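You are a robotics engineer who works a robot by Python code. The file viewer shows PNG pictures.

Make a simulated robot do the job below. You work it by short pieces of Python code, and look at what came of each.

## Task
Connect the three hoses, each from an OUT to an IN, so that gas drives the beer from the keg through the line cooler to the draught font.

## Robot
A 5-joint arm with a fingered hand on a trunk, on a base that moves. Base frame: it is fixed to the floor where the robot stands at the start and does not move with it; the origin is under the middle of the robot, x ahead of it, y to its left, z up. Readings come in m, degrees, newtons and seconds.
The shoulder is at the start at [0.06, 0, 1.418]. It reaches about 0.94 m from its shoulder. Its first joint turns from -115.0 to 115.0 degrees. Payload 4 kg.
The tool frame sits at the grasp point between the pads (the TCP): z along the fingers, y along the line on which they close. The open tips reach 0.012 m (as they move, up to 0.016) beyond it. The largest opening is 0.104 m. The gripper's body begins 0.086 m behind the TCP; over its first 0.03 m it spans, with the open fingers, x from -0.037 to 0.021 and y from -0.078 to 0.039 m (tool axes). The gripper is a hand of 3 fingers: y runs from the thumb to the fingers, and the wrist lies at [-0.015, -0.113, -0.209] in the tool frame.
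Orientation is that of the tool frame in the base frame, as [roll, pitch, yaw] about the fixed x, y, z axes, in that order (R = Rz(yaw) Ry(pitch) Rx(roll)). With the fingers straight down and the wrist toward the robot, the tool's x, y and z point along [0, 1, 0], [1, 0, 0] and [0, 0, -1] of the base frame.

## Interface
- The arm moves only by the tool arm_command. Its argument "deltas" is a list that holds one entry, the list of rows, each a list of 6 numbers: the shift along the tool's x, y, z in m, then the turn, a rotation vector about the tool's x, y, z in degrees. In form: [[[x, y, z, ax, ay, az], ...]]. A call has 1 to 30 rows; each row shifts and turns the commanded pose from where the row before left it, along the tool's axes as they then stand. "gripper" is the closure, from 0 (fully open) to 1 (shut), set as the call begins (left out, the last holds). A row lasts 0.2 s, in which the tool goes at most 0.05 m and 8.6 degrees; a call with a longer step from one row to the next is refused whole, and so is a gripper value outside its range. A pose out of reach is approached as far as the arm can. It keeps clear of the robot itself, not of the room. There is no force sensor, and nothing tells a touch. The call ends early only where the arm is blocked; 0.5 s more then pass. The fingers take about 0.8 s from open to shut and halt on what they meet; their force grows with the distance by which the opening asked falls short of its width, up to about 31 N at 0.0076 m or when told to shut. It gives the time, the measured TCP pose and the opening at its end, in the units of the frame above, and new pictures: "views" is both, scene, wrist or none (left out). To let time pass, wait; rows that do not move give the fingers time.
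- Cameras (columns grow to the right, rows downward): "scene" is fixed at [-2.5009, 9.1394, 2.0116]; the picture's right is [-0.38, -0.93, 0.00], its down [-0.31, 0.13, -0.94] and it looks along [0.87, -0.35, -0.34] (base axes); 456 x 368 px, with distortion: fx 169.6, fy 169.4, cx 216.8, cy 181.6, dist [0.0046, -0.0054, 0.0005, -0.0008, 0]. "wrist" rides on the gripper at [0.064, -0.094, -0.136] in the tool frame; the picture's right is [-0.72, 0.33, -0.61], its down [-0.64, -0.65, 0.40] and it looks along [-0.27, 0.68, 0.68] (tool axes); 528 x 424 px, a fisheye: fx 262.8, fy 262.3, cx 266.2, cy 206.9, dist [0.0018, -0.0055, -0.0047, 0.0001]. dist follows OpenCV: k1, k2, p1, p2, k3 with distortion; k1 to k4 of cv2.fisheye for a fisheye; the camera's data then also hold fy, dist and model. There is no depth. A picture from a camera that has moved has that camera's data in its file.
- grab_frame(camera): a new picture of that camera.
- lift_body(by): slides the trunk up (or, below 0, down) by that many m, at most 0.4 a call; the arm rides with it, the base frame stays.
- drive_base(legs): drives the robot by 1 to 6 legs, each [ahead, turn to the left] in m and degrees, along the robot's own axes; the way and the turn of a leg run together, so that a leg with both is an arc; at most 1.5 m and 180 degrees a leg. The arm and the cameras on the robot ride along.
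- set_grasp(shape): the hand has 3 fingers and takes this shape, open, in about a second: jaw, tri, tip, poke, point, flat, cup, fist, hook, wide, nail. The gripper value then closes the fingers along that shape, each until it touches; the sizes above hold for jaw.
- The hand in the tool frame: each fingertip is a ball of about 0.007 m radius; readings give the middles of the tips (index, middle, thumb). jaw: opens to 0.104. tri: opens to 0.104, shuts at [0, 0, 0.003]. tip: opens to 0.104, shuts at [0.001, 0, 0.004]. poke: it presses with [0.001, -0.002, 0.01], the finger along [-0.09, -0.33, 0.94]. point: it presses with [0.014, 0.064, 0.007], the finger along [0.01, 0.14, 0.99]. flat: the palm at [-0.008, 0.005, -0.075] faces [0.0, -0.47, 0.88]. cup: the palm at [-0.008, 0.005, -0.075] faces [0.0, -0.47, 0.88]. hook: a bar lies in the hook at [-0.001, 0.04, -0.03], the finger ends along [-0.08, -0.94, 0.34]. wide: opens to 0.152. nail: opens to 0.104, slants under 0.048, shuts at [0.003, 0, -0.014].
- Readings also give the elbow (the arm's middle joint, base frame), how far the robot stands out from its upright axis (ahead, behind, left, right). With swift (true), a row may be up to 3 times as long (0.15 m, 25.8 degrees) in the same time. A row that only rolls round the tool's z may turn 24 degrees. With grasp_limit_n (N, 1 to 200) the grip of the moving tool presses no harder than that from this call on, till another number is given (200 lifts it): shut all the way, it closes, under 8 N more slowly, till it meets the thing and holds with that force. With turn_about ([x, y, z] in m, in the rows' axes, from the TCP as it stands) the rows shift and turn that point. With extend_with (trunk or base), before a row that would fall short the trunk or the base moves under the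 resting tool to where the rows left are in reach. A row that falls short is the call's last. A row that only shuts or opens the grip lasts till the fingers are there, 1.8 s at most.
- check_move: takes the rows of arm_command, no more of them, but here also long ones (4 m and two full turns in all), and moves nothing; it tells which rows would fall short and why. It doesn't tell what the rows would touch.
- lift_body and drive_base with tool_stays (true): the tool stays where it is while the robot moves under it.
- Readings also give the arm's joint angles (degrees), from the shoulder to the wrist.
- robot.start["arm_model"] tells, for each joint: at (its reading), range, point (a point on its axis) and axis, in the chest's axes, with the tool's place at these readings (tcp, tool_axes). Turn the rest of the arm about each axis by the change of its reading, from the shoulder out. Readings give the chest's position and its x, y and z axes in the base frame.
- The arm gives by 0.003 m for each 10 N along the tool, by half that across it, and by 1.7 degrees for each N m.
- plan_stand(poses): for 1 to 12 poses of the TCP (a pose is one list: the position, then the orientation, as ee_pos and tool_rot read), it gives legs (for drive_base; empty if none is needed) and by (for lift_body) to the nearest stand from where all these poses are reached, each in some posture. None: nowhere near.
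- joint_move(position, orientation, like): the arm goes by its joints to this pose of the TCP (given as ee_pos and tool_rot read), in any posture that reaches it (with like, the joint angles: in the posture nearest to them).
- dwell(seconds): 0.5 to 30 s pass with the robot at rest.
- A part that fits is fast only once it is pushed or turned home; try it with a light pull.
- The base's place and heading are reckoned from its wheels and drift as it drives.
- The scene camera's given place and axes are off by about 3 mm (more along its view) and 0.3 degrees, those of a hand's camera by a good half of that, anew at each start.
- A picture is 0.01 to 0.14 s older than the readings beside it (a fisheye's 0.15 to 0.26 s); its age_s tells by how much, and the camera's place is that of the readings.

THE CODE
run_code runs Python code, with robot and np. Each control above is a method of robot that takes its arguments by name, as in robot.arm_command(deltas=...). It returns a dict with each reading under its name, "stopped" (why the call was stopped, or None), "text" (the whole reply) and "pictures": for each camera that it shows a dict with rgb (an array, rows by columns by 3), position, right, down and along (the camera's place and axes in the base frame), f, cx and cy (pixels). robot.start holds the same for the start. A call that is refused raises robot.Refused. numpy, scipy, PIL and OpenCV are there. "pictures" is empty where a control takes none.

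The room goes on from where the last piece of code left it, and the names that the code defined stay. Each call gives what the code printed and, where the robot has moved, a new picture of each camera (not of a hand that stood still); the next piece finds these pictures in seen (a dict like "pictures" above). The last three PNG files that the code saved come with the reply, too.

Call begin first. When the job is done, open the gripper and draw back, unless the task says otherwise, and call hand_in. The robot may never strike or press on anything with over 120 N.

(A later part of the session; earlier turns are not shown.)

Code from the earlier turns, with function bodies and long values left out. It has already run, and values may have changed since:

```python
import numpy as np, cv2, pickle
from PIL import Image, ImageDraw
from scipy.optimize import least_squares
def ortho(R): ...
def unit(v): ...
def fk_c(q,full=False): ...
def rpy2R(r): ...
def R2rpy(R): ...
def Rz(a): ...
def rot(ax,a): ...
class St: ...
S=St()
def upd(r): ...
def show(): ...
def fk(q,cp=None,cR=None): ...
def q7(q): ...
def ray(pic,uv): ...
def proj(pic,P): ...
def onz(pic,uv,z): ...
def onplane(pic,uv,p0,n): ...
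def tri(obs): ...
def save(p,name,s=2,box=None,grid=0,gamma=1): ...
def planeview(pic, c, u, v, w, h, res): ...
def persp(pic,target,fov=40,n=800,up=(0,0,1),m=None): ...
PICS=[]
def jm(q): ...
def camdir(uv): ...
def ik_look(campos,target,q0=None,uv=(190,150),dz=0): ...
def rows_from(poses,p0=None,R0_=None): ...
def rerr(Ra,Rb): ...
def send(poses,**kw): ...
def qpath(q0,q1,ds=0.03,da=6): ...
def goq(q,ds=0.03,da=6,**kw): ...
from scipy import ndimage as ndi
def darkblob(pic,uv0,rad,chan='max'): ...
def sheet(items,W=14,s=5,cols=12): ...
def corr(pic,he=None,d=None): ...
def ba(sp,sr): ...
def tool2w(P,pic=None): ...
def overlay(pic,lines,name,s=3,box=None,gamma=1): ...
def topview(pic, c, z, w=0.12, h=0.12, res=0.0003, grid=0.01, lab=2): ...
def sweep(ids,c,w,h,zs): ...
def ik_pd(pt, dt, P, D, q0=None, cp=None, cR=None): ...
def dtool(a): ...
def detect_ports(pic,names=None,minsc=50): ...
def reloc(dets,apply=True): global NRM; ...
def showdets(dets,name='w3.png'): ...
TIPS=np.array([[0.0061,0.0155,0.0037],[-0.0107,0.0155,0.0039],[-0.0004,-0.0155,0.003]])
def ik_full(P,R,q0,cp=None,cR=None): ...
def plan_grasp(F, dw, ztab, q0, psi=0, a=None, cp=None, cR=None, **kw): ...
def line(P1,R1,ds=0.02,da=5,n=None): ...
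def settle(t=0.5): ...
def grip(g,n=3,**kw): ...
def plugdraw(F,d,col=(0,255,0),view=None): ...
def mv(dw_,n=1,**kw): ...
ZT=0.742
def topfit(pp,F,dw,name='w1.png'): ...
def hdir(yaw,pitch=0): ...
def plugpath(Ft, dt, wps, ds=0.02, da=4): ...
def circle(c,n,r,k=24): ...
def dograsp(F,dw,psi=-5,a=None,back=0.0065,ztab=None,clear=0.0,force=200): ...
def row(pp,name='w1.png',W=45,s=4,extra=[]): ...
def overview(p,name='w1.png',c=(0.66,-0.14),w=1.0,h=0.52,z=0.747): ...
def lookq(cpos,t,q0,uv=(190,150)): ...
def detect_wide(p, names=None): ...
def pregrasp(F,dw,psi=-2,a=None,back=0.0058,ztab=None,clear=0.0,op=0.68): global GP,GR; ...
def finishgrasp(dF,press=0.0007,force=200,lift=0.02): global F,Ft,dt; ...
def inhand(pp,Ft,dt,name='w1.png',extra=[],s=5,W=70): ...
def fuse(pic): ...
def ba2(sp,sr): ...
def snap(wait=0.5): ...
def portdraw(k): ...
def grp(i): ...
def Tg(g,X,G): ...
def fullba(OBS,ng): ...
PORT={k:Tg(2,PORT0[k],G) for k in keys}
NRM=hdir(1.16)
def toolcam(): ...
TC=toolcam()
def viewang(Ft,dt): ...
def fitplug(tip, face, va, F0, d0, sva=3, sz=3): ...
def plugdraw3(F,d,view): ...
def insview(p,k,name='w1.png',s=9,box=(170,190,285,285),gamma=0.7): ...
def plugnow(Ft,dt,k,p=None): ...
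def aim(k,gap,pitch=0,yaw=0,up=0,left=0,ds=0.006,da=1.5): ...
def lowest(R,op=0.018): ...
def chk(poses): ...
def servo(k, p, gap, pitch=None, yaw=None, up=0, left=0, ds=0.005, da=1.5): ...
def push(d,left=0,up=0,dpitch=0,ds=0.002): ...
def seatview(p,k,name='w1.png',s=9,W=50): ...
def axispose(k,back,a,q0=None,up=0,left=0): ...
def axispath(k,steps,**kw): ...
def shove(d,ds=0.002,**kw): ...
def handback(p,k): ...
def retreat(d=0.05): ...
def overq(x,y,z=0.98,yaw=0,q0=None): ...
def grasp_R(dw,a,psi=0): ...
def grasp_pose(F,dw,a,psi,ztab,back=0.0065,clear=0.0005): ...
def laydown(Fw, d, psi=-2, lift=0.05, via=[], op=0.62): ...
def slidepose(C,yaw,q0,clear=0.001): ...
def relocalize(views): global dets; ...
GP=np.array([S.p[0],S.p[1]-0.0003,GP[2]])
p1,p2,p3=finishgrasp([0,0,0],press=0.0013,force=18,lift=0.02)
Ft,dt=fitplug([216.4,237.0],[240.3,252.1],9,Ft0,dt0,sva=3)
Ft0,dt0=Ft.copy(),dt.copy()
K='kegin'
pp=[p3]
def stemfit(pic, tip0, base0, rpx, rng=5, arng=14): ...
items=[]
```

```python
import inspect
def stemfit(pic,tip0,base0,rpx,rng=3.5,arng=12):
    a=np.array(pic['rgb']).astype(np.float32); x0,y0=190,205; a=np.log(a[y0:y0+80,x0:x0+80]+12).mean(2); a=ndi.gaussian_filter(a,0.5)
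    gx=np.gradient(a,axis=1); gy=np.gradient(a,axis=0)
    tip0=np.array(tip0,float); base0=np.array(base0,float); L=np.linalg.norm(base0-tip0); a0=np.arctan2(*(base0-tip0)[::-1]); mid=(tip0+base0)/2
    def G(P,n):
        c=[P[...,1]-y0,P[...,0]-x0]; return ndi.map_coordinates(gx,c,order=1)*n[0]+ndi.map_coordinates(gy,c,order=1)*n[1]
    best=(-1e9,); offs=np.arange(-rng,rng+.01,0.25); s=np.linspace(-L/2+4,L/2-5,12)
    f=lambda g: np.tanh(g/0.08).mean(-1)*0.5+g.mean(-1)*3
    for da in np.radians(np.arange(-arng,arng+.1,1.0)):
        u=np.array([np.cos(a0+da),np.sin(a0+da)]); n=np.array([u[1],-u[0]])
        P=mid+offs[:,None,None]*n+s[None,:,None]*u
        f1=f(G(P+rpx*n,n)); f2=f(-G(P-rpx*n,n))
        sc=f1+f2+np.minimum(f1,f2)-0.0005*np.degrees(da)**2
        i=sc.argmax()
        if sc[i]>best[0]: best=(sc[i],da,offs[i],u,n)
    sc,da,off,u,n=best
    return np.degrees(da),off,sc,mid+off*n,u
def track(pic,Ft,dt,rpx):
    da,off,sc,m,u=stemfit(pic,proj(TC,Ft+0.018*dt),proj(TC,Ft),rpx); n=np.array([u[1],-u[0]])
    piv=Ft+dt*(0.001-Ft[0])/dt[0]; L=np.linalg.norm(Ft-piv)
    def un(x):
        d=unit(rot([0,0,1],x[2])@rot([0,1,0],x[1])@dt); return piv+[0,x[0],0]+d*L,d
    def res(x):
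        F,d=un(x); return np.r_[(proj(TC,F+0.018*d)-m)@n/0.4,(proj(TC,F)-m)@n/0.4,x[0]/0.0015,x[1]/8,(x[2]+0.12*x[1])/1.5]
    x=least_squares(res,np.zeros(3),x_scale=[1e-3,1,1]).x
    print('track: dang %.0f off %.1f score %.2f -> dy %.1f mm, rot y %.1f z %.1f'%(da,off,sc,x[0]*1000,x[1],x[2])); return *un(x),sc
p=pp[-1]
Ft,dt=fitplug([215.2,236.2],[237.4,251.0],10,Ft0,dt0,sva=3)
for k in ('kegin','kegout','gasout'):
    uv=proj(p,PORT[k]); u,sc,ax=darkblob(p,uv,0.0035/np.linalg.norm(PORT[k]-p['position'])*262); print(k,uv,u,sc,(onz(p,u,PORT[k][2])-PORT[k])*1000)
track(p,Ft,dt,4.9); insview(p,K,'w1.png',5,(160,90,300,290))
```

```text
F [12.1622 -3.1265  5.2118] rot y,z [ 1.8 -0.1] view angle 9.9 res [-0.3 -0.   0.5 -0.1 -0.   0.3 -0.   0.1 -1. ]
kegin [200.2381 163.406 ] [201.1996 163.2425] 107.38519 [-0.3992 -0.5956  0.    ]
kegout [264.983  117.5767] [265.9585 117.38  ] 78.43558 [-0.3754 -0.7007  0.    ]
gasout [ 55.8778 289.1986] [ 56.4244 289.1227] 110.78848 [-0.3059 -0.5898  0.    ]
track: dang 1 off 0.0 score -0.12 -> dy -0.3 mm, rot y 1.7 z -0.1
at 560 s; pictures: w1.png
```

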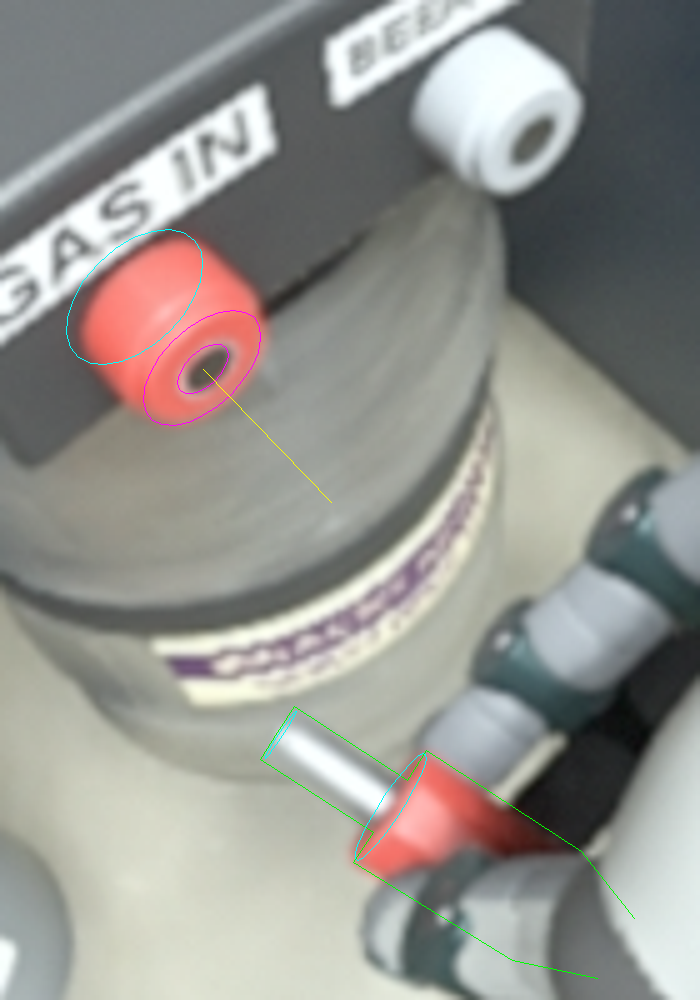

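```python
for k in PORT: PORT[k]=PORT[k]+[0,-0.0003,0]
def plan_servo(k,p,steps,ds=0.003,da=1.5):
    # steps: (gap, pitch or None, yaw or None); relative to the fused pose of picture p
    d0=p['tR']@dt; y0=np.degrees(np.arctan2(NRM[1],NRM[0])); tipt=Ft+0.018*dt; tip0=p['tp']+p['tR']@tipt; dR=S.R@p['tR'].T; w=[]
    for gap,pitch,yaw,*o in steps:
        d=dR@hdir(np.degrees(np.arctan2(d0[1],d0[0])) if yaw is None else y0+yaw, np.degrees(np.arcsin(d0[2])) if pitch is None else pitch)
        off=np.zeros(3) if not o else np.cross([0,0,1],NRM)*o[0]+[0,0,o[1]]
        w.append((S.p+S.R@tipt+(PORT[k]-NRM*gap+off-tip0)-0.018*d,d))
    return plugpath(Ft,dt,w,ds=ds,da=da)[0]
send(plan_servo(K,p,[(0.02,11,6),(0.006,7,1)],ds=0.012,da=3)); pa=snap()
F2,d2,sc=track(pa,Ft,dt,4.9)
if sc>1.2 and S.op>0.005:
    Ft,dt=F2,d2; plugnow(Ft,dt,K,pa)
    send(plan_servo(K,pa,[(0.0025,None,None),(0.002,None,None),(-0.005,None,None)])); pb=snap(); plugnow(Ft,dt,K,pb)
    Image.fromarray(np.hstack([np.array(insview(x,K,None,7,(180,200,285,285))) for x in (pa,pb)])).save('w1.png')
else: insview(pa,K)
print(S.op,S.r['fingertips'])
```

```text
err mm [-0.1  0.4  0.4] deg [-0.01 -0.2  -0.24]
pic 147
track: dang -1 off 2.2 score 0.01 -> dy 1.9 mm, rot y -1.0 z 0.1
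0.0 [[0.0022, 0.0057, 0.0043], [-0.0107, 0.0018, 0.003], [-0.0019, -0.0025, 0.0023]]
at 562 s; pictures: scene, wrist, w1.png
```

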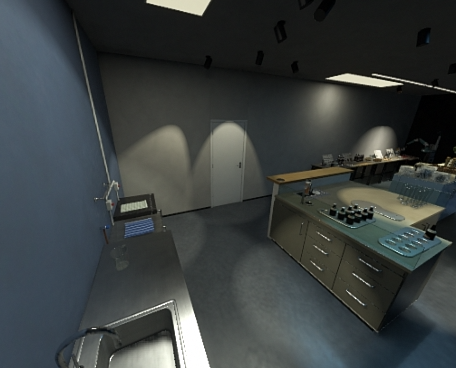

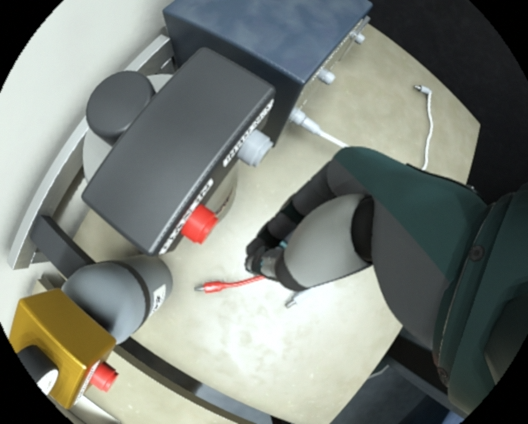

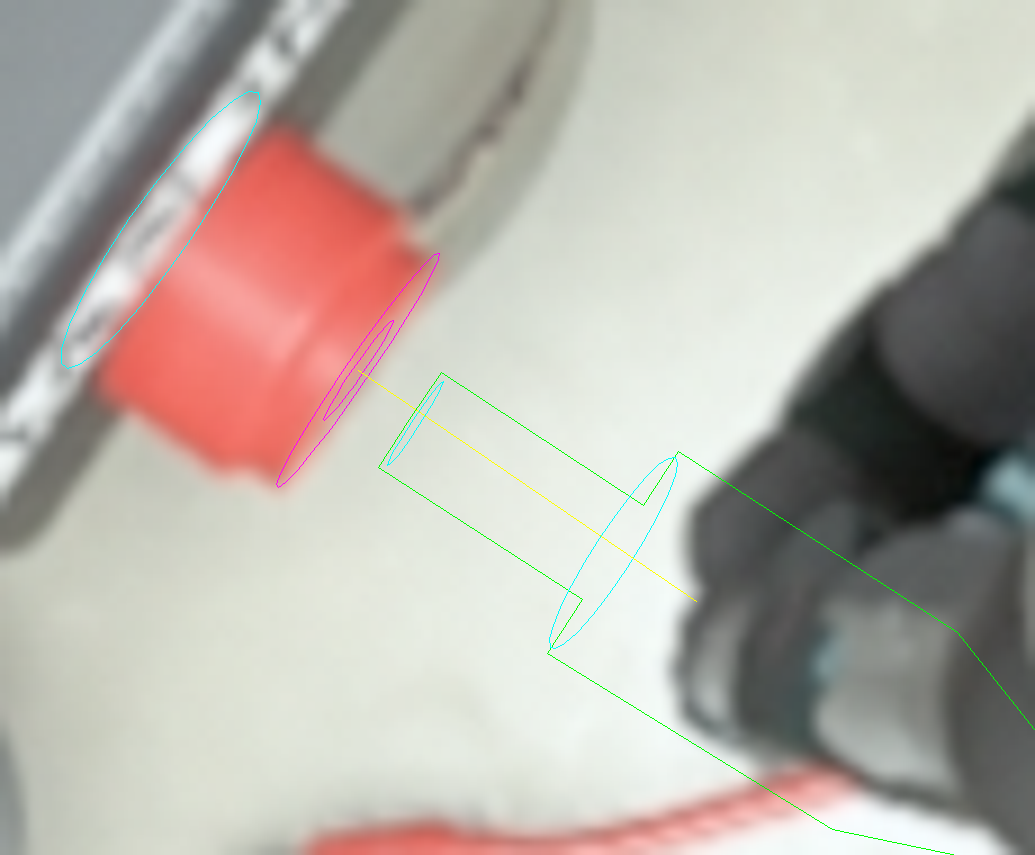

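```python
mv([-0.10,0,0.0],4,gripper=0.6,grasp_limit_n=200)
goq(overq(0.60,0.08,0.96,50)); p=snap(); overview(p,'w1.png')
goq(overq(0.58,-0.18,0.96,85)); p2=snap(); overview(p2,'w2.png')
Image.fromarray(np.hstack([np.array(save(PICS[i],None,2,(150,150,528,424))) for i in (145,146)])).save('w3.png')
```

```text
err mm [ 2.1  1.3 -1. ] deg [ 0.02 -0.29  0.1 ]
t 566.5 p [0.6021 0.0813 0.959 ] rpy [-143.2, -0.2, 50.1] q [ 56.   36.4 115.5  27.9  29. ] op 0.0399 base [ 0.1509  0.0872 45.1   ] chest [0.1514 0.0851 1.2399]
pic 148
  err mm [-1.1  0.8  0.5] deg [-0.   -0.01 -0.1 ]
t 569.5 p [ 0.5789 -0.1792  0.9605] rpy [-143.0, 0.0, 84.9] q [ 83.   47.   92.9  40.1 -32.7] op 0.0399 base [ 0.1509  0.0872 45.1   ] chest [0.1514 0.085  1.2399]
pic 149
at 570 s; pictures: scene, wrist, w1.png, w2.png, w3.png
```

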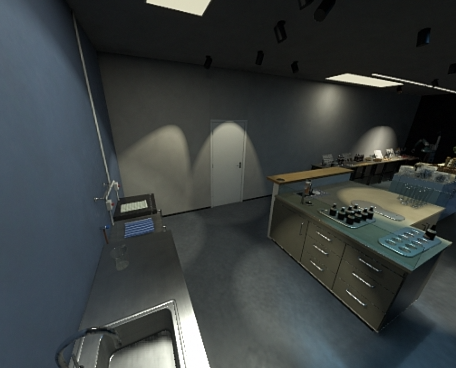

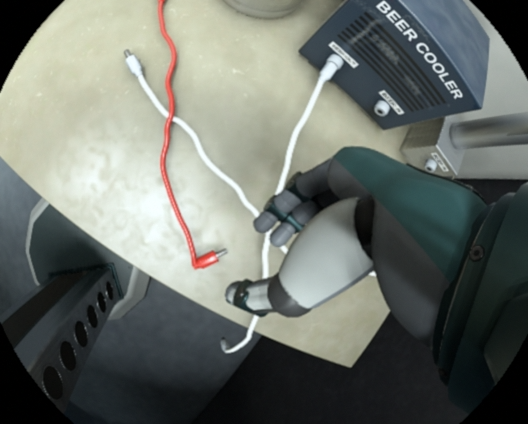

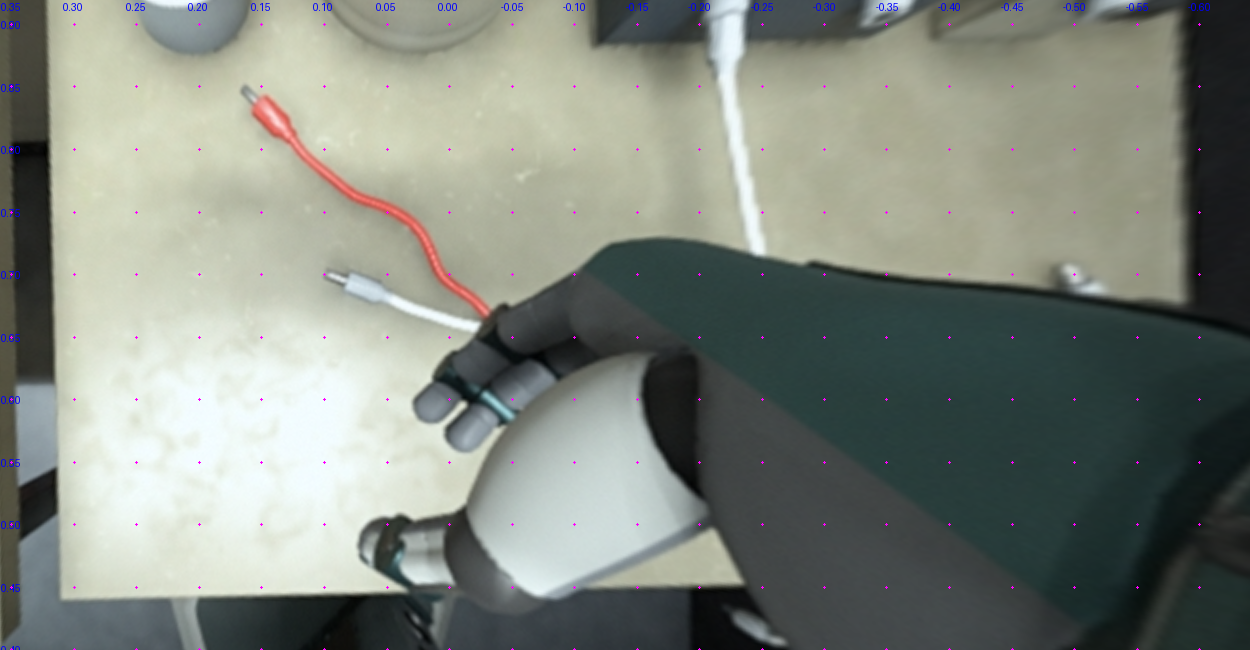

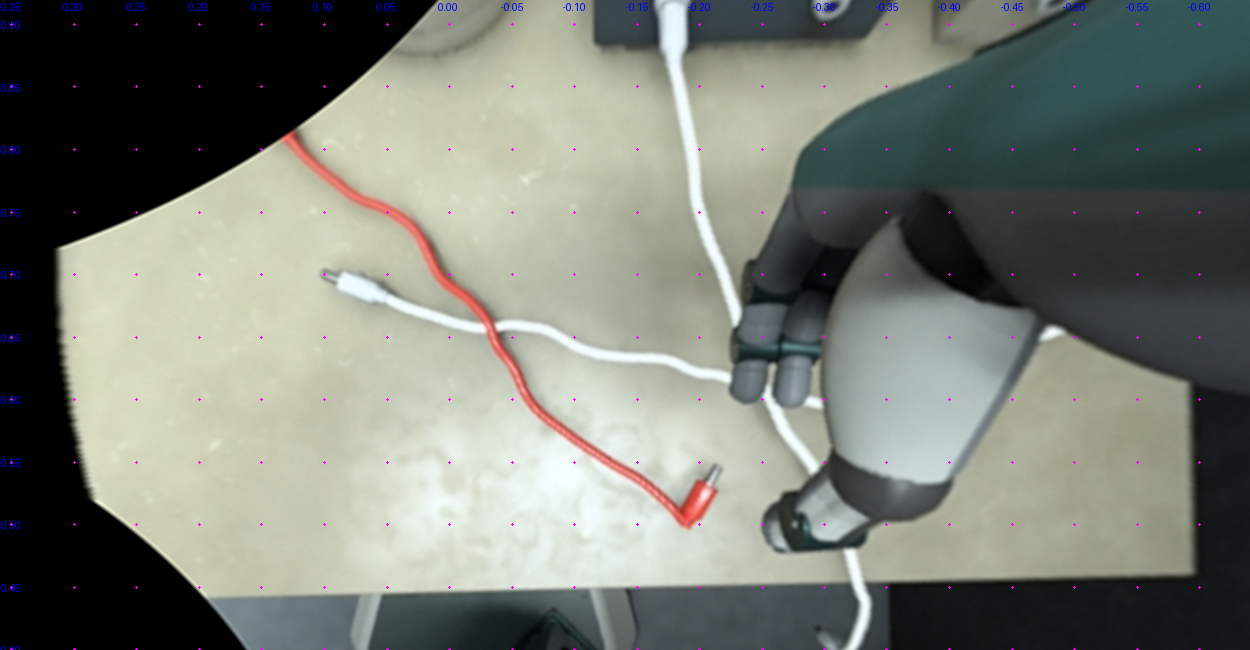

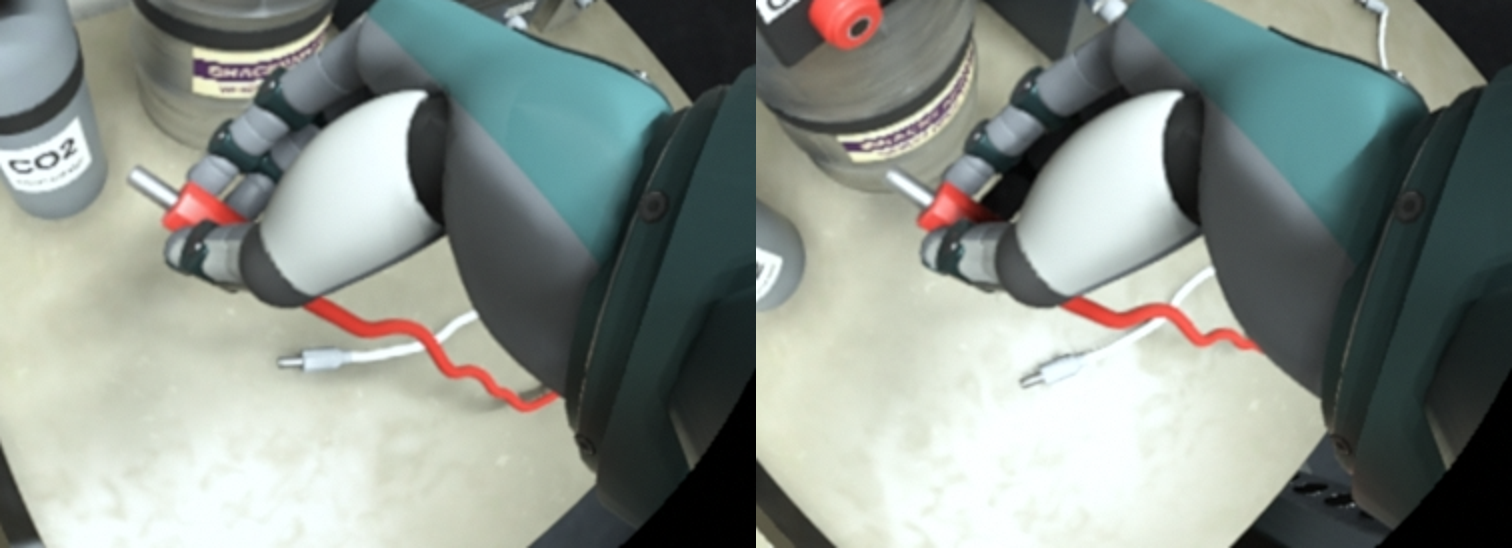

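```python
goq(overq(0.70,0.06,0.90,60)); p=snap(); Image.fromarray(topview(p,(0.80,0.12),0.749,0.16,0.14,0.0002,0.01,2)).save('w2.png')
d=hdir(61); C=np.array([0.803,0.1195,0.751])
q,ap,P,R,c=plan_grasp(C+d*0.015,d,ZT,[45,80,80,-20,30],psi=-6,clear=0.0); print(q,ap,c,P)
goq(ik_full(P+[0,0,0.05],R,q)[0],gripper=0.72); send(line(P+[0,0,0.006],R)); pa=snap()
overlay(pa,[(C,(0,255,0))],'w1.png',4,(150,160,330,340))
```

```text
err mm [-0.2 -1.3  0.1] deg [ 0.07  0.32 -0.2 ]
t 572.4 p [0.6998 0.0587 0.9001] rpy [-142.7, 0.1, 59.8] q [55.8 55.4 88.7 36.2 19.5] op 0.0399 base [ 0.1509  0.0872 45.1   ] chest [0.1513 0.085  1.2399]
pic 150
[ 48.7983  78.9961  89.5131 -36.8738  32.2828] (np.float64(23.668388509959563), -6) 1.1462890514204237e-13 [0.8034 0.1209 0.7552]
  err mm [-0.5 -0.2  1.4] deg [-0.22 -0.15  0.38]
t 575.0 p [0.8029 0.1207 0.8066] rpy [173.2, -23.4, 64.1] q [ 48.8  70.6  96.8 -35.9  32. ] op 0.03 base [ 0.1509  0.0872 45.1   ] chest [0.1515 0.0852 1.2399]
  err mm [-0.3  0.6 -1.8] deg [ 0.31 -0.21 -0.34]
pic 151
at 577 s; pictures: scene, wrist, w2.png, w1.png
```

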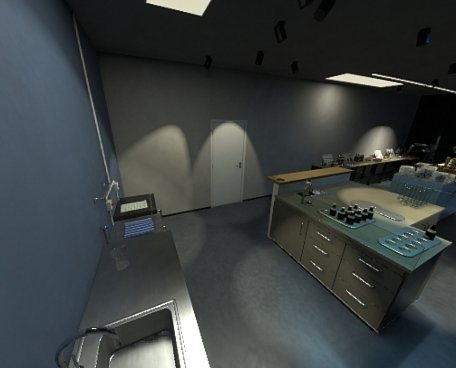

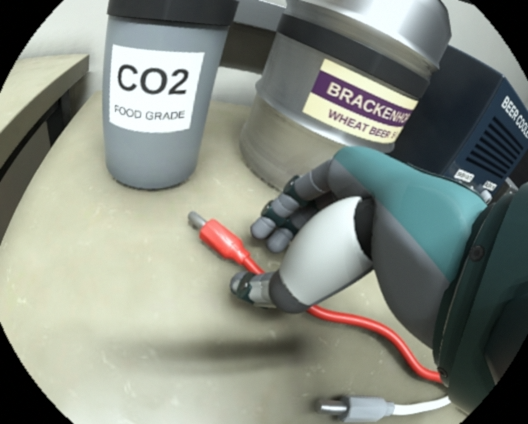

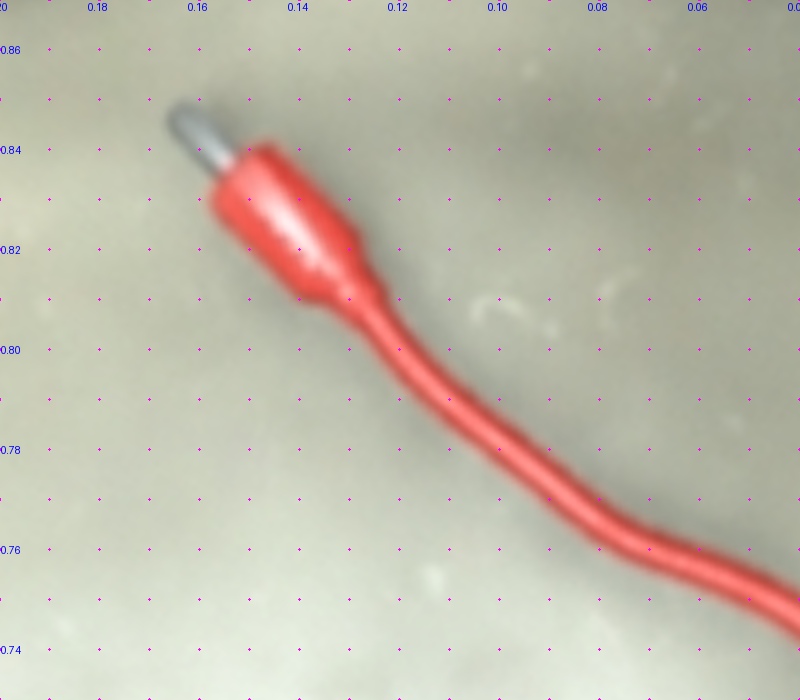

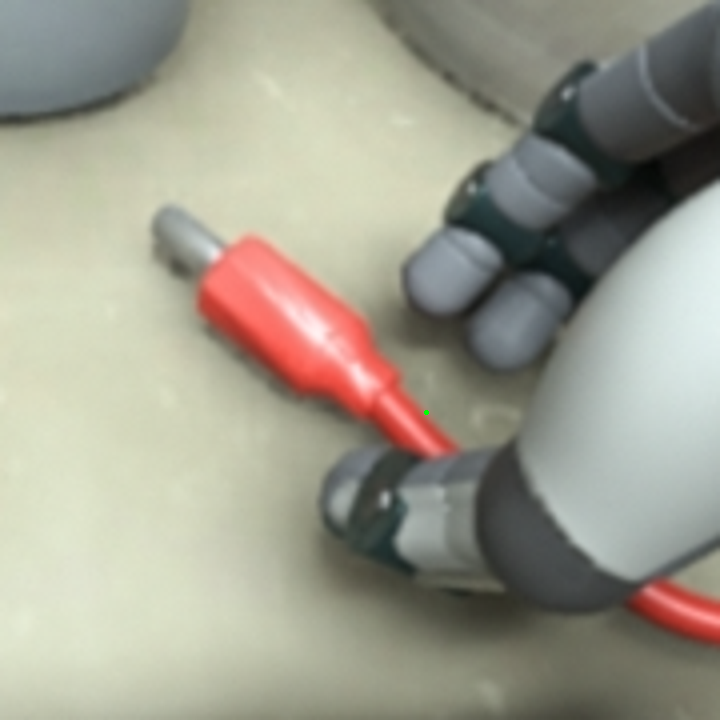

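```python
import inspect
show()
print(P,R)
p=snap(); save(p,'w1.png') if True else None
```

```text
save (p, name, s=2, box=None, grid=0, gamma=1)
least_squares (fun, x0, jac='2-point', bounds=(-inf, inf), method='trf', ftol=1e-08, xtol=1e-08, gtol=1e-08, x_scale=None, loss='linear', f_scale=1.0, diff_step=None, tr_solver=None, tr_options=None, jac_sparsity=None, max_nfev=None, verbose=0, args=(), kwargs=None, callback=None, workers=None)
ortho (R)
unit (v)
fk_c (q, full=False)
rpy2R (r)
R2rpy (R)
Rz (a)
rot (ax, a)
upd (r)
show ()
fk (q, cp=None, cR=None)
q7 (q)
ray (pic, uv)
proj (pic, P)
onz (pic, uv, z)
onplane (pic, uv, p0, n)
tri (obs)
planeview (pic, c, u, v, w, h, res)
persp (pic, target, fov=40, n=800, up=(0, 0, 1), m=None)
snap (wait=0.5)
ik_look (campos, target, q0=None, uv=(190, 150), dz=0)
jm (q)
camdir (uv)
rows_from (poses, p0=None, R0_=None)
rerr (Ra, Rb)
send (poses, **kw)
qpath (q0, q1, ds=0.03, da=6)
goq (q, ds=0.03, da=6, **kw)
darkblob (pic, uv0, rad, chan='max')
sheet (items, W=14, s=5, cols=12)
corr (pic, he=None, d=None)
ba (sp, sr)
tool2w (P, pic=None)
overlay (pic, lines, name, s=3, box=None, gamma=1)
topview (pic, c, z, w=0.12, h=0.12, res=0.0003, grid=0.01, lab=2)
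sweep (ids, c, w, h, zs)
ik_pd (pt, dt, P, D, q0=None, cp=None, cR=None)
dtool (a)
detect_ports (pic, names=None, minsc=50)
reloc (dets, apply=True)
showdets (dets, name='w3.png')
grasp_R (dw, a, psi=0)
grasp_pose (F, dw, a, psi, ztab, back=0.0065, clear=0.0005)
ik_full (P, R, q0, cp=None, cR=None)
plan_grasp (F, dw, ztab, q0, psi=0, a=None, cp=None, cR=None, **kw)
line (P1, R1, ds=0.02, da=5, n=None)
settle (t=0.5)
grip (g, n=3, **kw)
plugdraw (F, d, col=(0, 255, 0), view=None)
mv (dw_, n=1, **kw)
topfit (pp, F, dw, name='w1.png')
inhand (pp, Ft, dt, name='w1.png', extra=[], s=5, W=70)
hdir (yaw, pitch=0)
plugpath (Ft, dt, wps, ds=0.02, da=4)
circle (c, n, r, k=24)
portdraw (k)
plugnow (Ft, dt, k, p=None)
dograsp (F, dw, psi=-5, a=None, back=0.0065, ztab=None, clear=0.0, force=200)
row (pp, name='w1.png', W=45, s=4, extra=[])
overview (p, name='w1.png', c=(0.66, -0.14), w=1.0, h=0.52, z=0.747)
lookq (cpos, t, q0, uv=(190, 150))
detect_wide (p, names=None)
pregrasp (F, dw, psi=-2, a=None, back=0.0058, ztab=None, clear=0.0, op=0.68)
finishgrasp (dF, press=0.0007, force=200, lift=0.02)
fuse (pic)
ba2 (sp, sr)
insview (p, k, name='w1.png', s=9, box=(170, 190, 285, 285), gamma=0.7)
grp (i)
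Tg (g, X, G)
fullba (OBS, ng)
toolcam ()
viewang (Ft, dt)
fitplug (tip, face, va, F0, d0, sva=3, sz=3)
plugdraw3 (F, d, view)
aim (k, gap, pitch=0, yaw=0, up=0, left=0, ds=0.006, da=1.5)
lowest (R, op=0.018)
overq (x, y, z=0.98, yaw=0, q0=None)
chk (poses)
servo (k, p, gap, pitch=None, yaw=None, up=0, left=0, ds=0.005, da=1.5)
push (d, left=0, up=0, dpitch=0, ds=0.002)
seatview (p, k, name='w1.png', s=9, W=50)
axispose (k, back, a, q0=None, up=0, left=0)
axispath (k, steps, **kw)
shove (d, ds=0.002, **kw)
handback (p, k)
retreat (d=0.05)
laydown (Fw, d, psi=-2, lift=0.05, via=[], op=0.62)
relocalize (views)
stemfit (pic, tip0, base0, rpx, rng=3.5, arng=12)
track (pic, Ft, dt, rpx)
plan_servo (k, p, steps, ds=0.003, da=1.5)
t 576.5 p [0.8027 0.1213 0.7596] rpy [173.3, -23.9, 63.3] q [ 48.8  78.1  90.6 -37.3  32.7] op 0.03 base [ 0.1509  0.0872 45.1   ] chest [0.1514 0.0851 1.2399]
[0.8034 0.1209 0.7552] [[ 0.4073  0.8698  0.2784]
 [ 0.8214 -0.4822  0.3047]
 [ 0.3992  0.1045 -0.9109]]
pic 152
at 577 s; pictures: scene, wrist, w1.png
```

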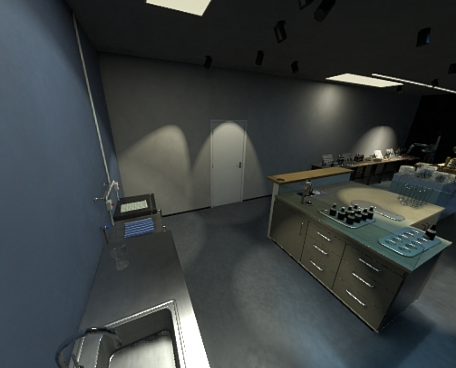

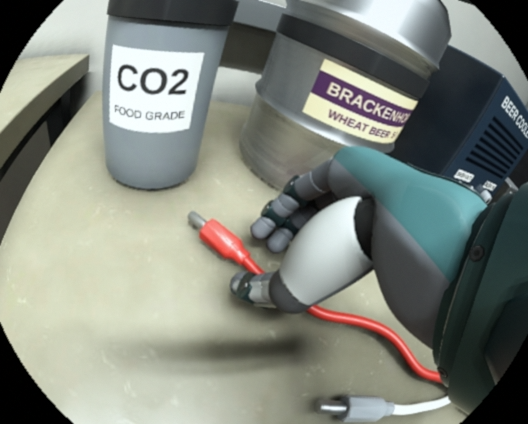

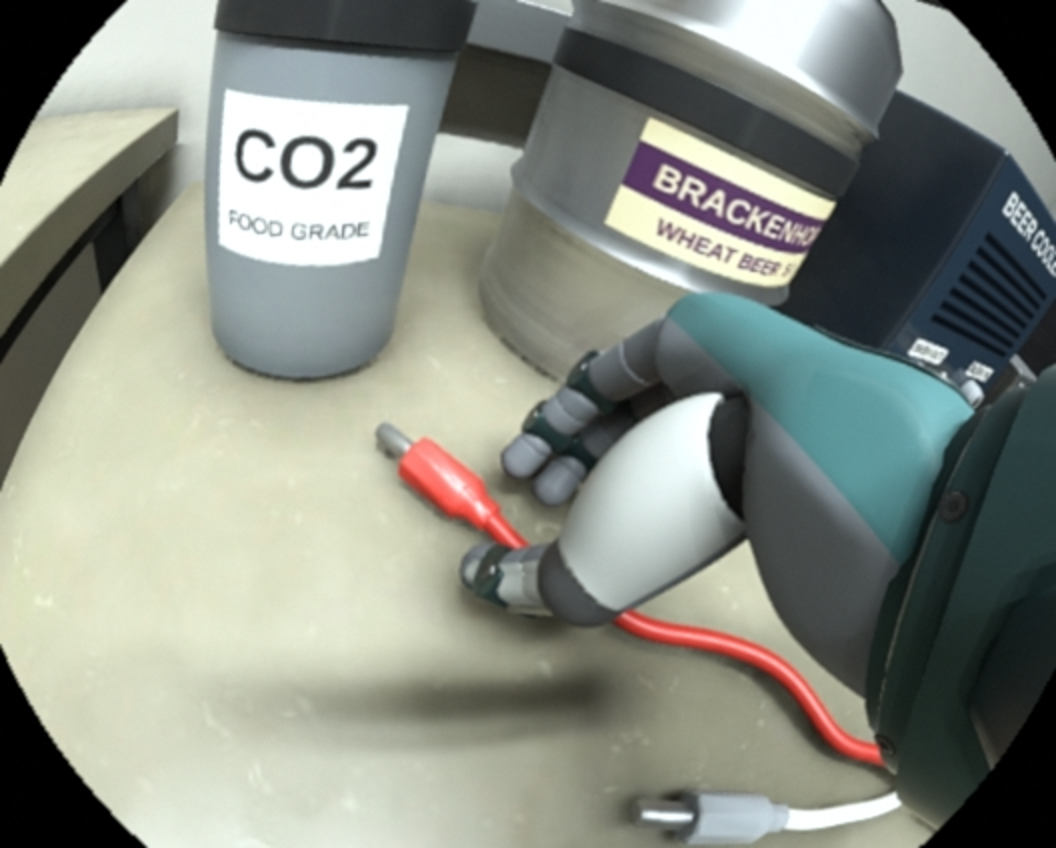

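```python
Pn=P-R[:,1]*0.002; Pn[2]=P[2]
send(line(Pn-[0,0,0.0008],R,ds=0.003)); r=settle(); print('tips z',tool2w(r['fingertips'])[:,2])
p1=snap(0)
grip(1,5,grasp_limit_n=6); grip(1,3,grasp_limit_n=200); p2=snap(0); print(S.op)
mv([0,0,0.02],2); p3=snap(0.5); print(S.op,S.r['fingertips'])
Image.fromarray(np.hstack([np.array(save(p,None,4,(170,190,320,330))) for p in (p1,p2,p3)])).save('w1.png')
```

```text
err mm [1.9 1.6 0.4] deg [ 0.2   0.46 -0.01]
tips z [0.7551 0.7489 0.75  ]
pic 153
opening 0.0 [ 0.006   0.0099  0.0036 -0.0106  0.0046  0.0054  0.0001 -0.0117  0.0038]
opening 0.0 [ 0.0067  0.006   0.0046 -0.0125  0.0038  0.0048 -0.0014 -0.0108  0.0045]
pic 154
0.0
pic 155
0.0 [[0.0064, 0.0025, 0.0036], [-0.0123, 0.0043, 0.0058], [-0.0005, -0.0059, 0.0027]]
at 583 s; pictures: scene, wrist, w1.png
```

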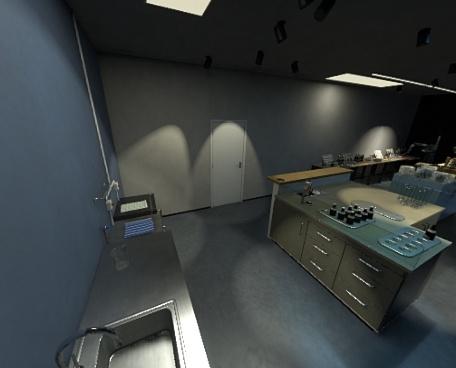

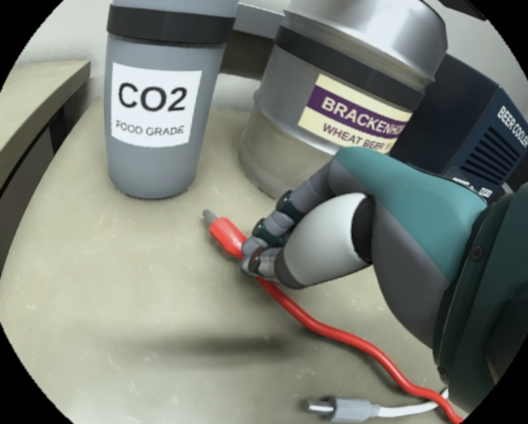

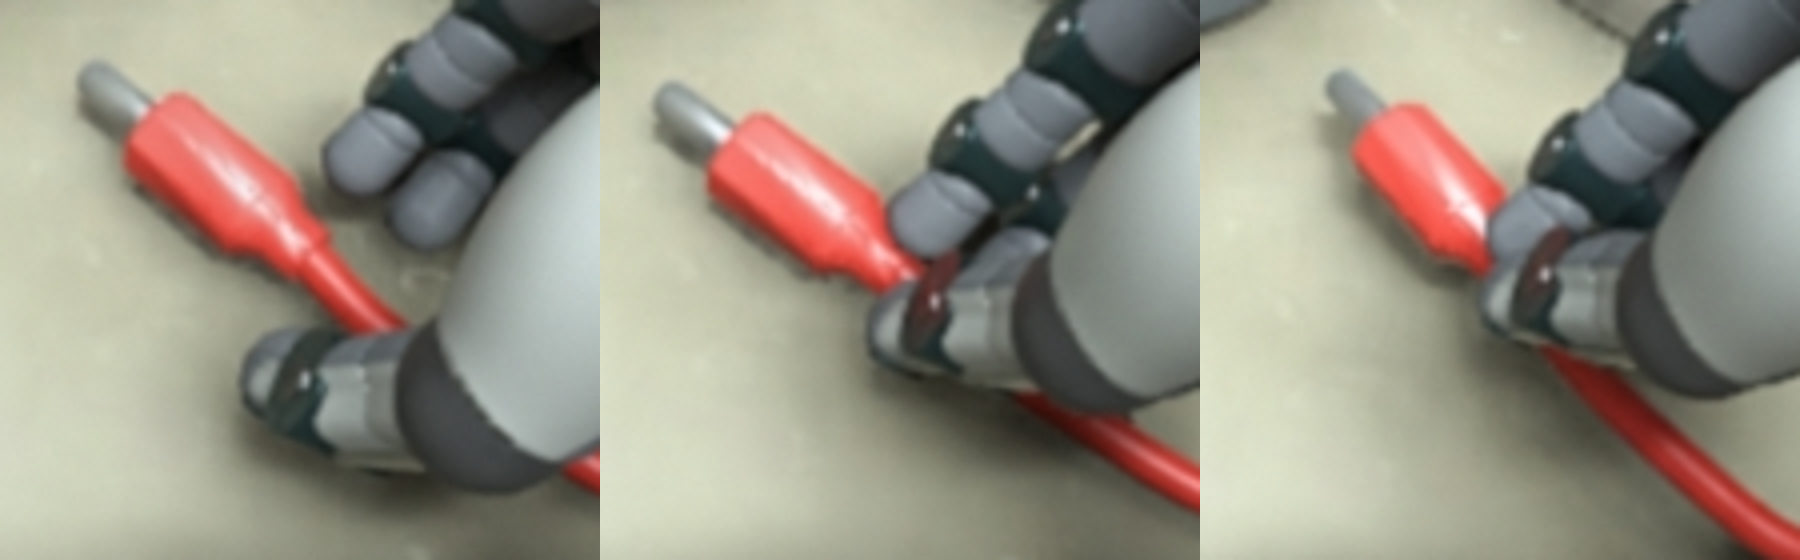

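```python
def csheet(ids,name='w1.png',s=3,box=(185,200,285,300),cols=6):
    ims=[]
    for i in ids:
        im=save(PICS[i],None,s,box); d=ImageDraw.Draw(im); p=PICS[i]
        d.text((2,2),f"{i} z{p['tp'][2]:.3f} x{p['tp'][0]:.3f} y{p['tp'][1]:.3f}",fill=(255,255,0)); d.text((2,14),f"xax {np.round(p['tR'][:,0],2)}",fill=(255,255,0)); ims.append(np.array(im))
    while len(ims)%cols: ims.append(np.zeros_like(ims[0]))
    Image.fromarray(np.vstack([np.hstack(ims[i:i+cols]) for i in range(0,len(ims),cols)])).save(name)
csheet(range(104,128),'w1.png'); csheet(range(128,152),'w2.png')
print(PICS[-1].keys())
```

```text
dict_keys(['position', 'right', 'down', 'along', 'f', 'cx', 'cy', 'fy', 'dist', 'model', 'age_s', 'rgb', 'tp', 'tR', 'base', 'q'])
at 583 s; pictures: w1.png, w2.png
```

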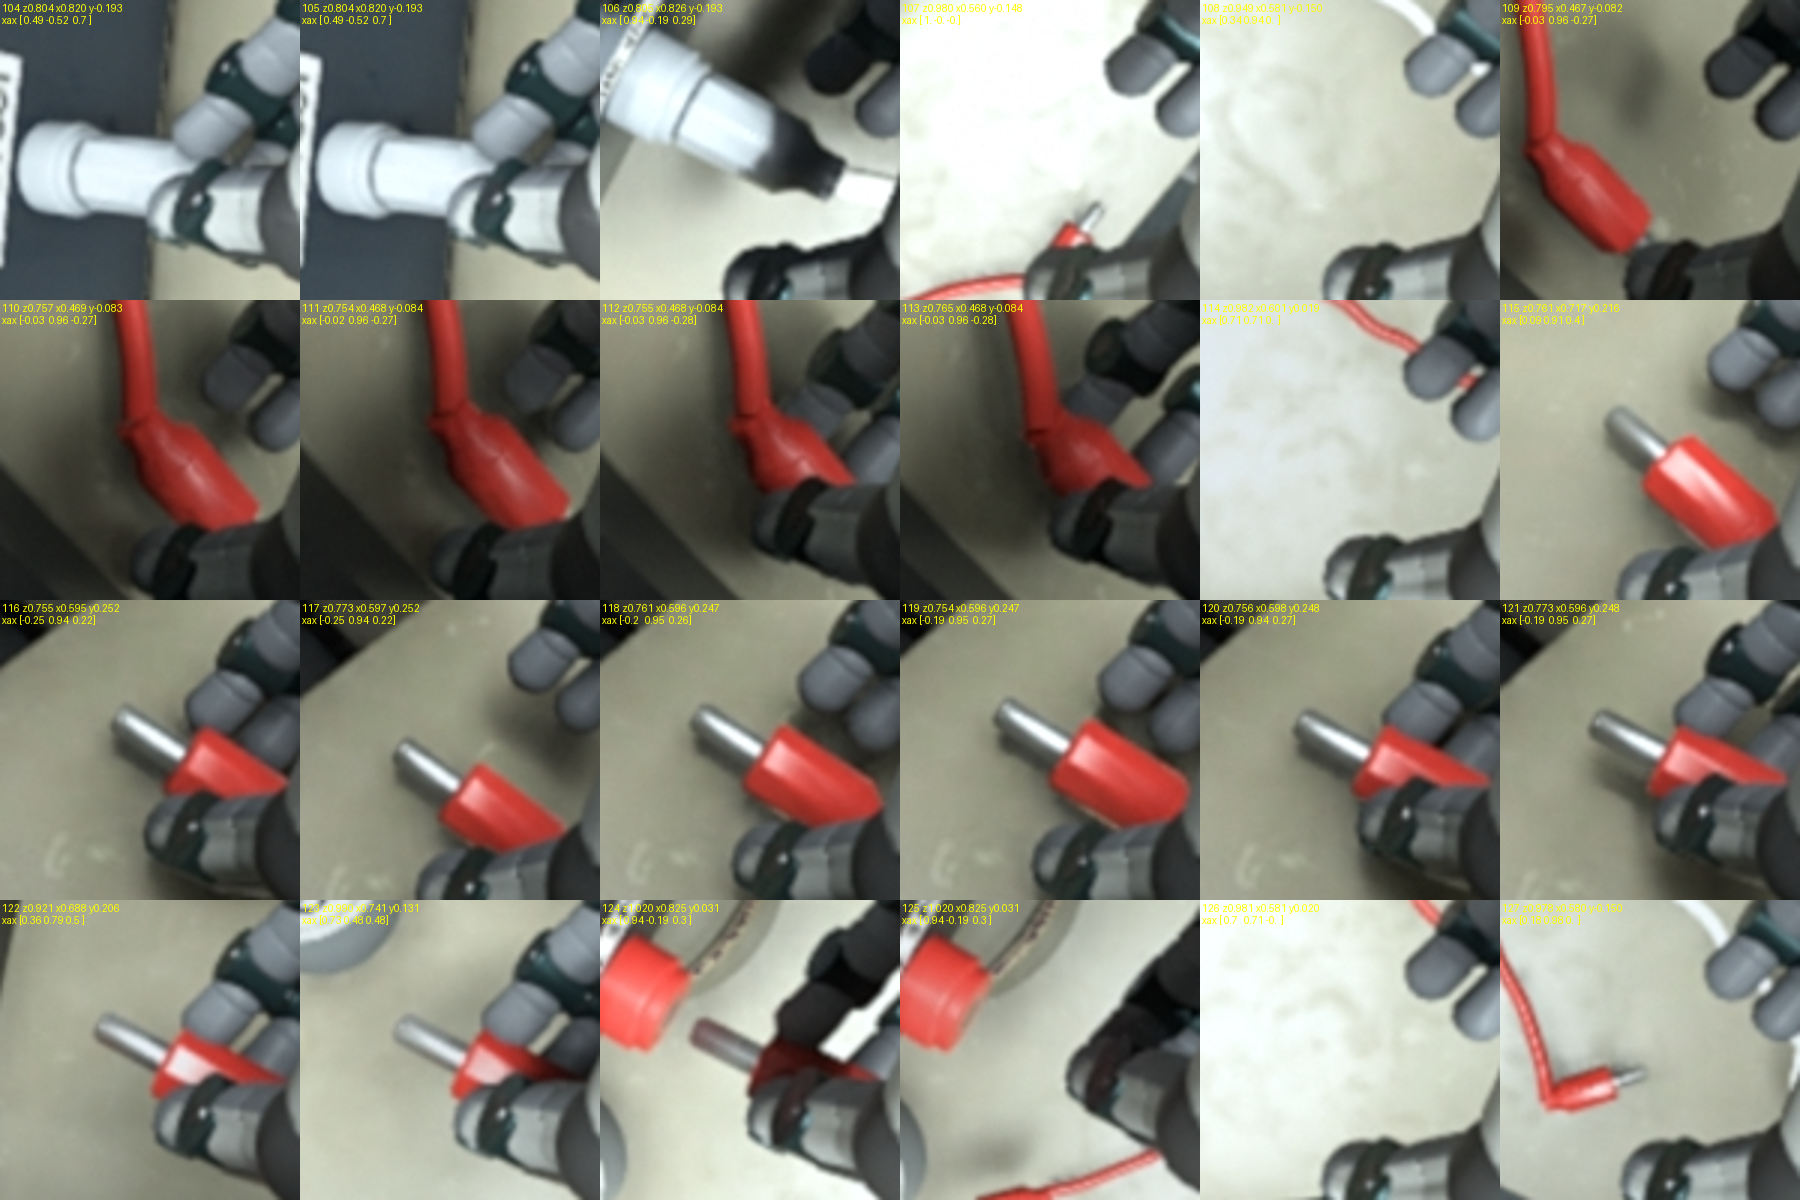

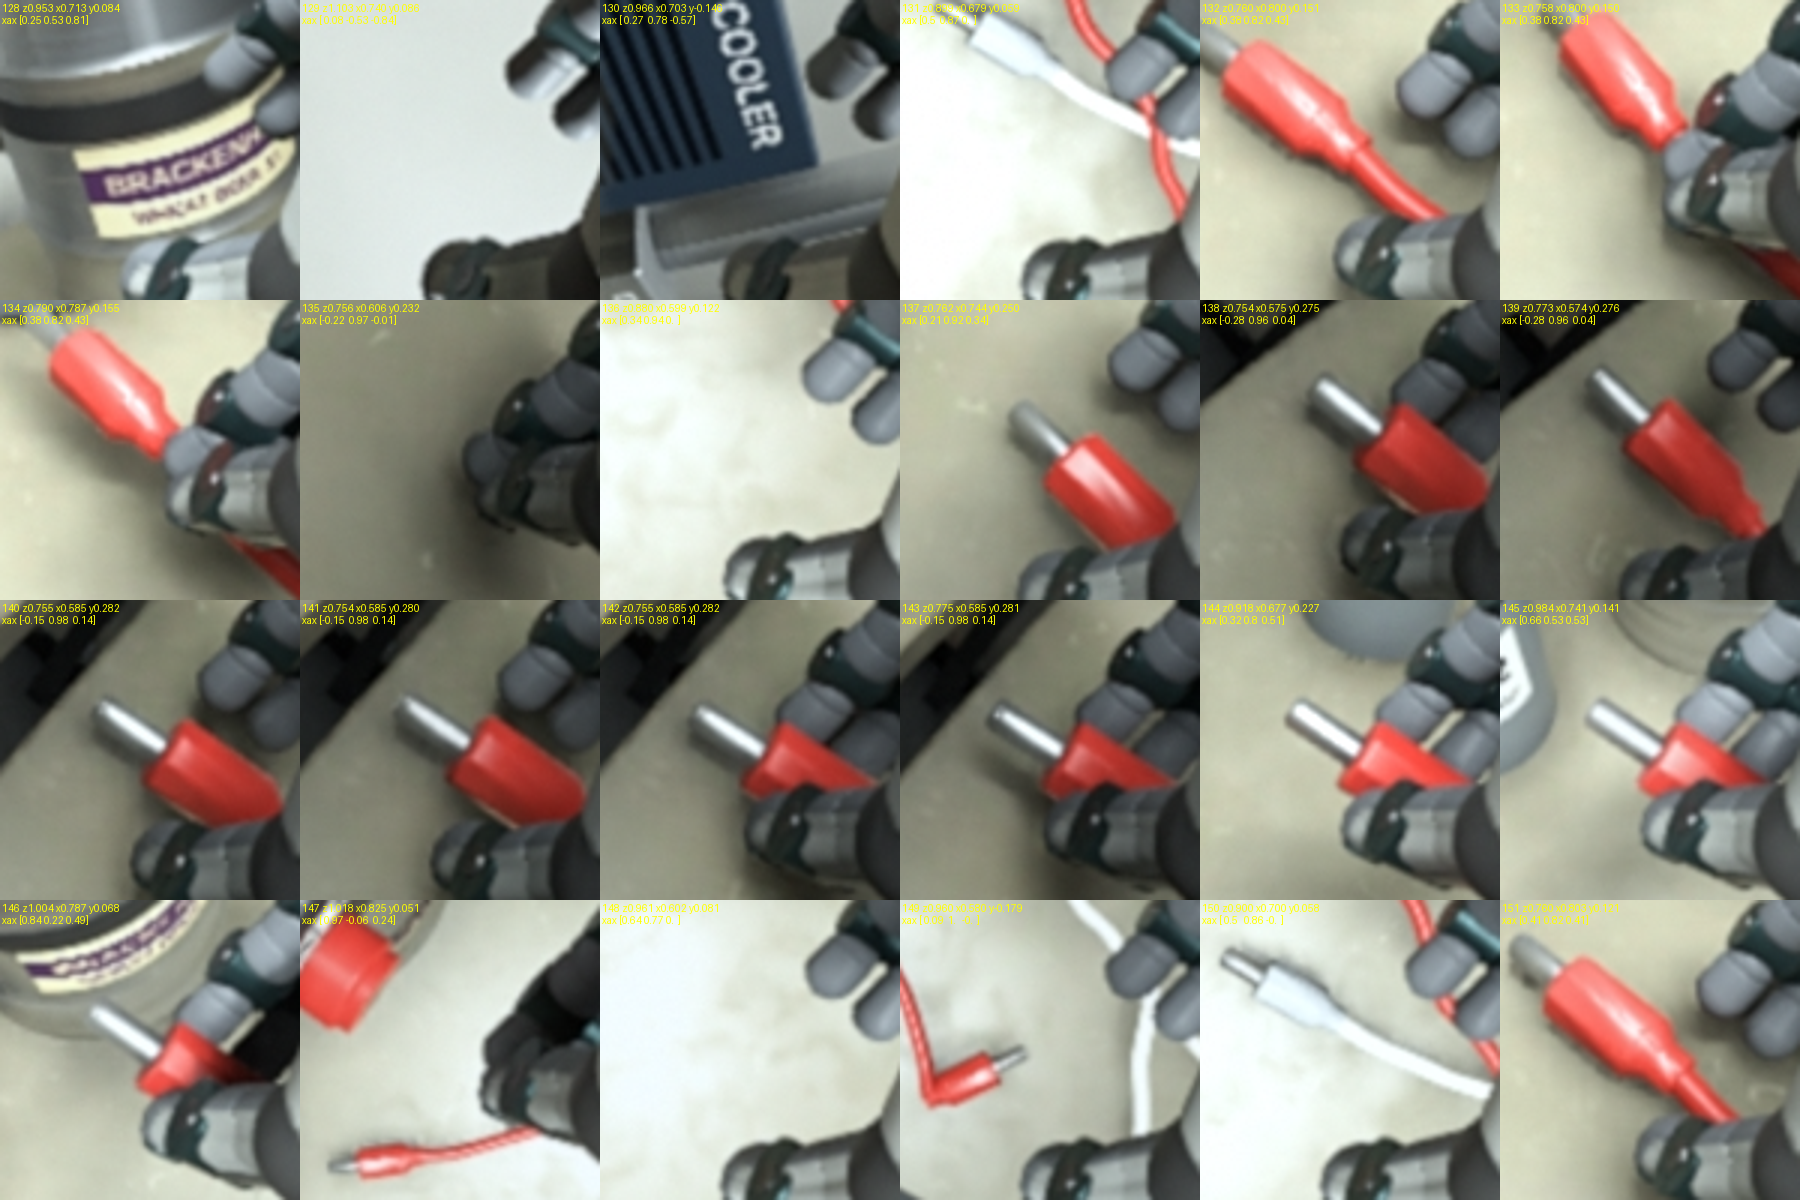

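```python
csheet([121,122,123,124,143,144,145,146],'w1.png',s=6,box=(200,215,285,290),cols=4)
F0=np.array([0.011,-0.001,0.0035]); d0=dtool(8)
for i in [142,143,144,145,146]:
    print(i,end=' '); track(PICS[i],F0,d0,4.9)
print(Ft,dt,TIPS)
print(robot.start['arm_model'])
```

```text
142 track: dang -1 off 3.5 score 1.13 -> dy 2.9 mm, rot y -0.6 z 0.0
143 track: dang -4 off 3.5 score 1.30 -> dy 3.8 mm, rot y -5.6 z 0.3
144 track: dang 0 off -3.5 score 1.79 -> dy -2.5 mm, rot y -1.0 z 0.1
145 track: dang 0 off -3.5 score 0.88 -> dy -2.5 mm, rot y -1.0 z 0.1
146 track: dang -1 off 3.5 score 1.17 -> dy 2.9 mm, rot y -0.6 z 0.0
[ 0.0122 -0.0031  0.0052] [ 0.9883 -0.0122  0.1519] [[ 0.0061  0.0155  0.0037]
 [-0.0107  0.0155  0.0039]
 [-0.0004 -0.0155  0.003 ]]
{'at': [66.74, 96.53, 0.0, 133.39, 0.0, -115.17, 2.97], 'range': [[-112.0, 112.0], [-18.0, 155.0], [0.0, 0.0], [2.0, 147.0], [0.0, 0.0], [-115.0, 115.0], [-172.0, 172.0]], 'point': [[0.06, 0.0, -0.0999], [0.06, 0.0, 0.0001], [0.1, -0.0929, -0.0115], [0.1915, -0.3058, -0.0757], [0.1667, -0.2481, -0.1773], [0.0938, -0.0786, -0.3326], [0.1189, -0.137, -0.3619]], 'axis': [[0.0, 0.0, -1.0], [0.9187, 0.395, 0.0], [0.0, 0.0, 0.0], [0.9187, 0.395, 0.0], [0.0, 0.0, 0.0], [0.9187, 0.395, 0.0], [0.3587, -0.8343, -0.4188]], 'slides': [False, False, False, False, False, False, False], 'tcp': [0.1881, -0.255, -0.4625], 'tool_axes': [[0.926, 0.3745, 0.0471], [0.3097, -0.8253, 0.4722], [0.2157, -0.4227, -0.8802]]}
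at 583 s; pictures: none, as the robot has not moved
```

```python
csheet([121,122,123,124,143,144,145,146],'w2.png',s=5,box=(200,215,285,290),cols=4)
import os; print(os.getcwd(), [ (f,os.path.getsize(f)) for f in os.listdir('.') if f.endswith('.png')])
F0=np.array([0.0122,-0.0031,0.0052]); d0=np.array([ 0.9883,-0.0122,0.1519])
for i in [142,143,144,145,146]:
    print(i,end=' '); track(PICS[i],F0,d0,4.9)
```

```text
/workdir/runs/start0 [('w2.png', 764313), ('s.png', 485705), ('w.png', 674442), ('w3.png', 635707), ('w1.png', 986529)]
142 track: dang -10 off -3.5 score 0.26 -> dy 0.8 mm, rot y -18.5 z 1.1
143 track: dang -1 off 0.2 score 0.12 -> dy 0.5 mm, rot y -1.6 z 0.1
144 track: dang 1 off 0.5 score 1.90 -> dy 0.0 mm, rot y 1.8 z -0.1
145 track: dang 1 off 0.0 score 1.87 -> dy -0.3 mm, rot y 1.7 z -0.1
146 track: dang 2 off 0.0 score -0.09 -> dy -0.7 mm, rot y 3.4 z -0.2
at 583 s; pictures: w2.png
```

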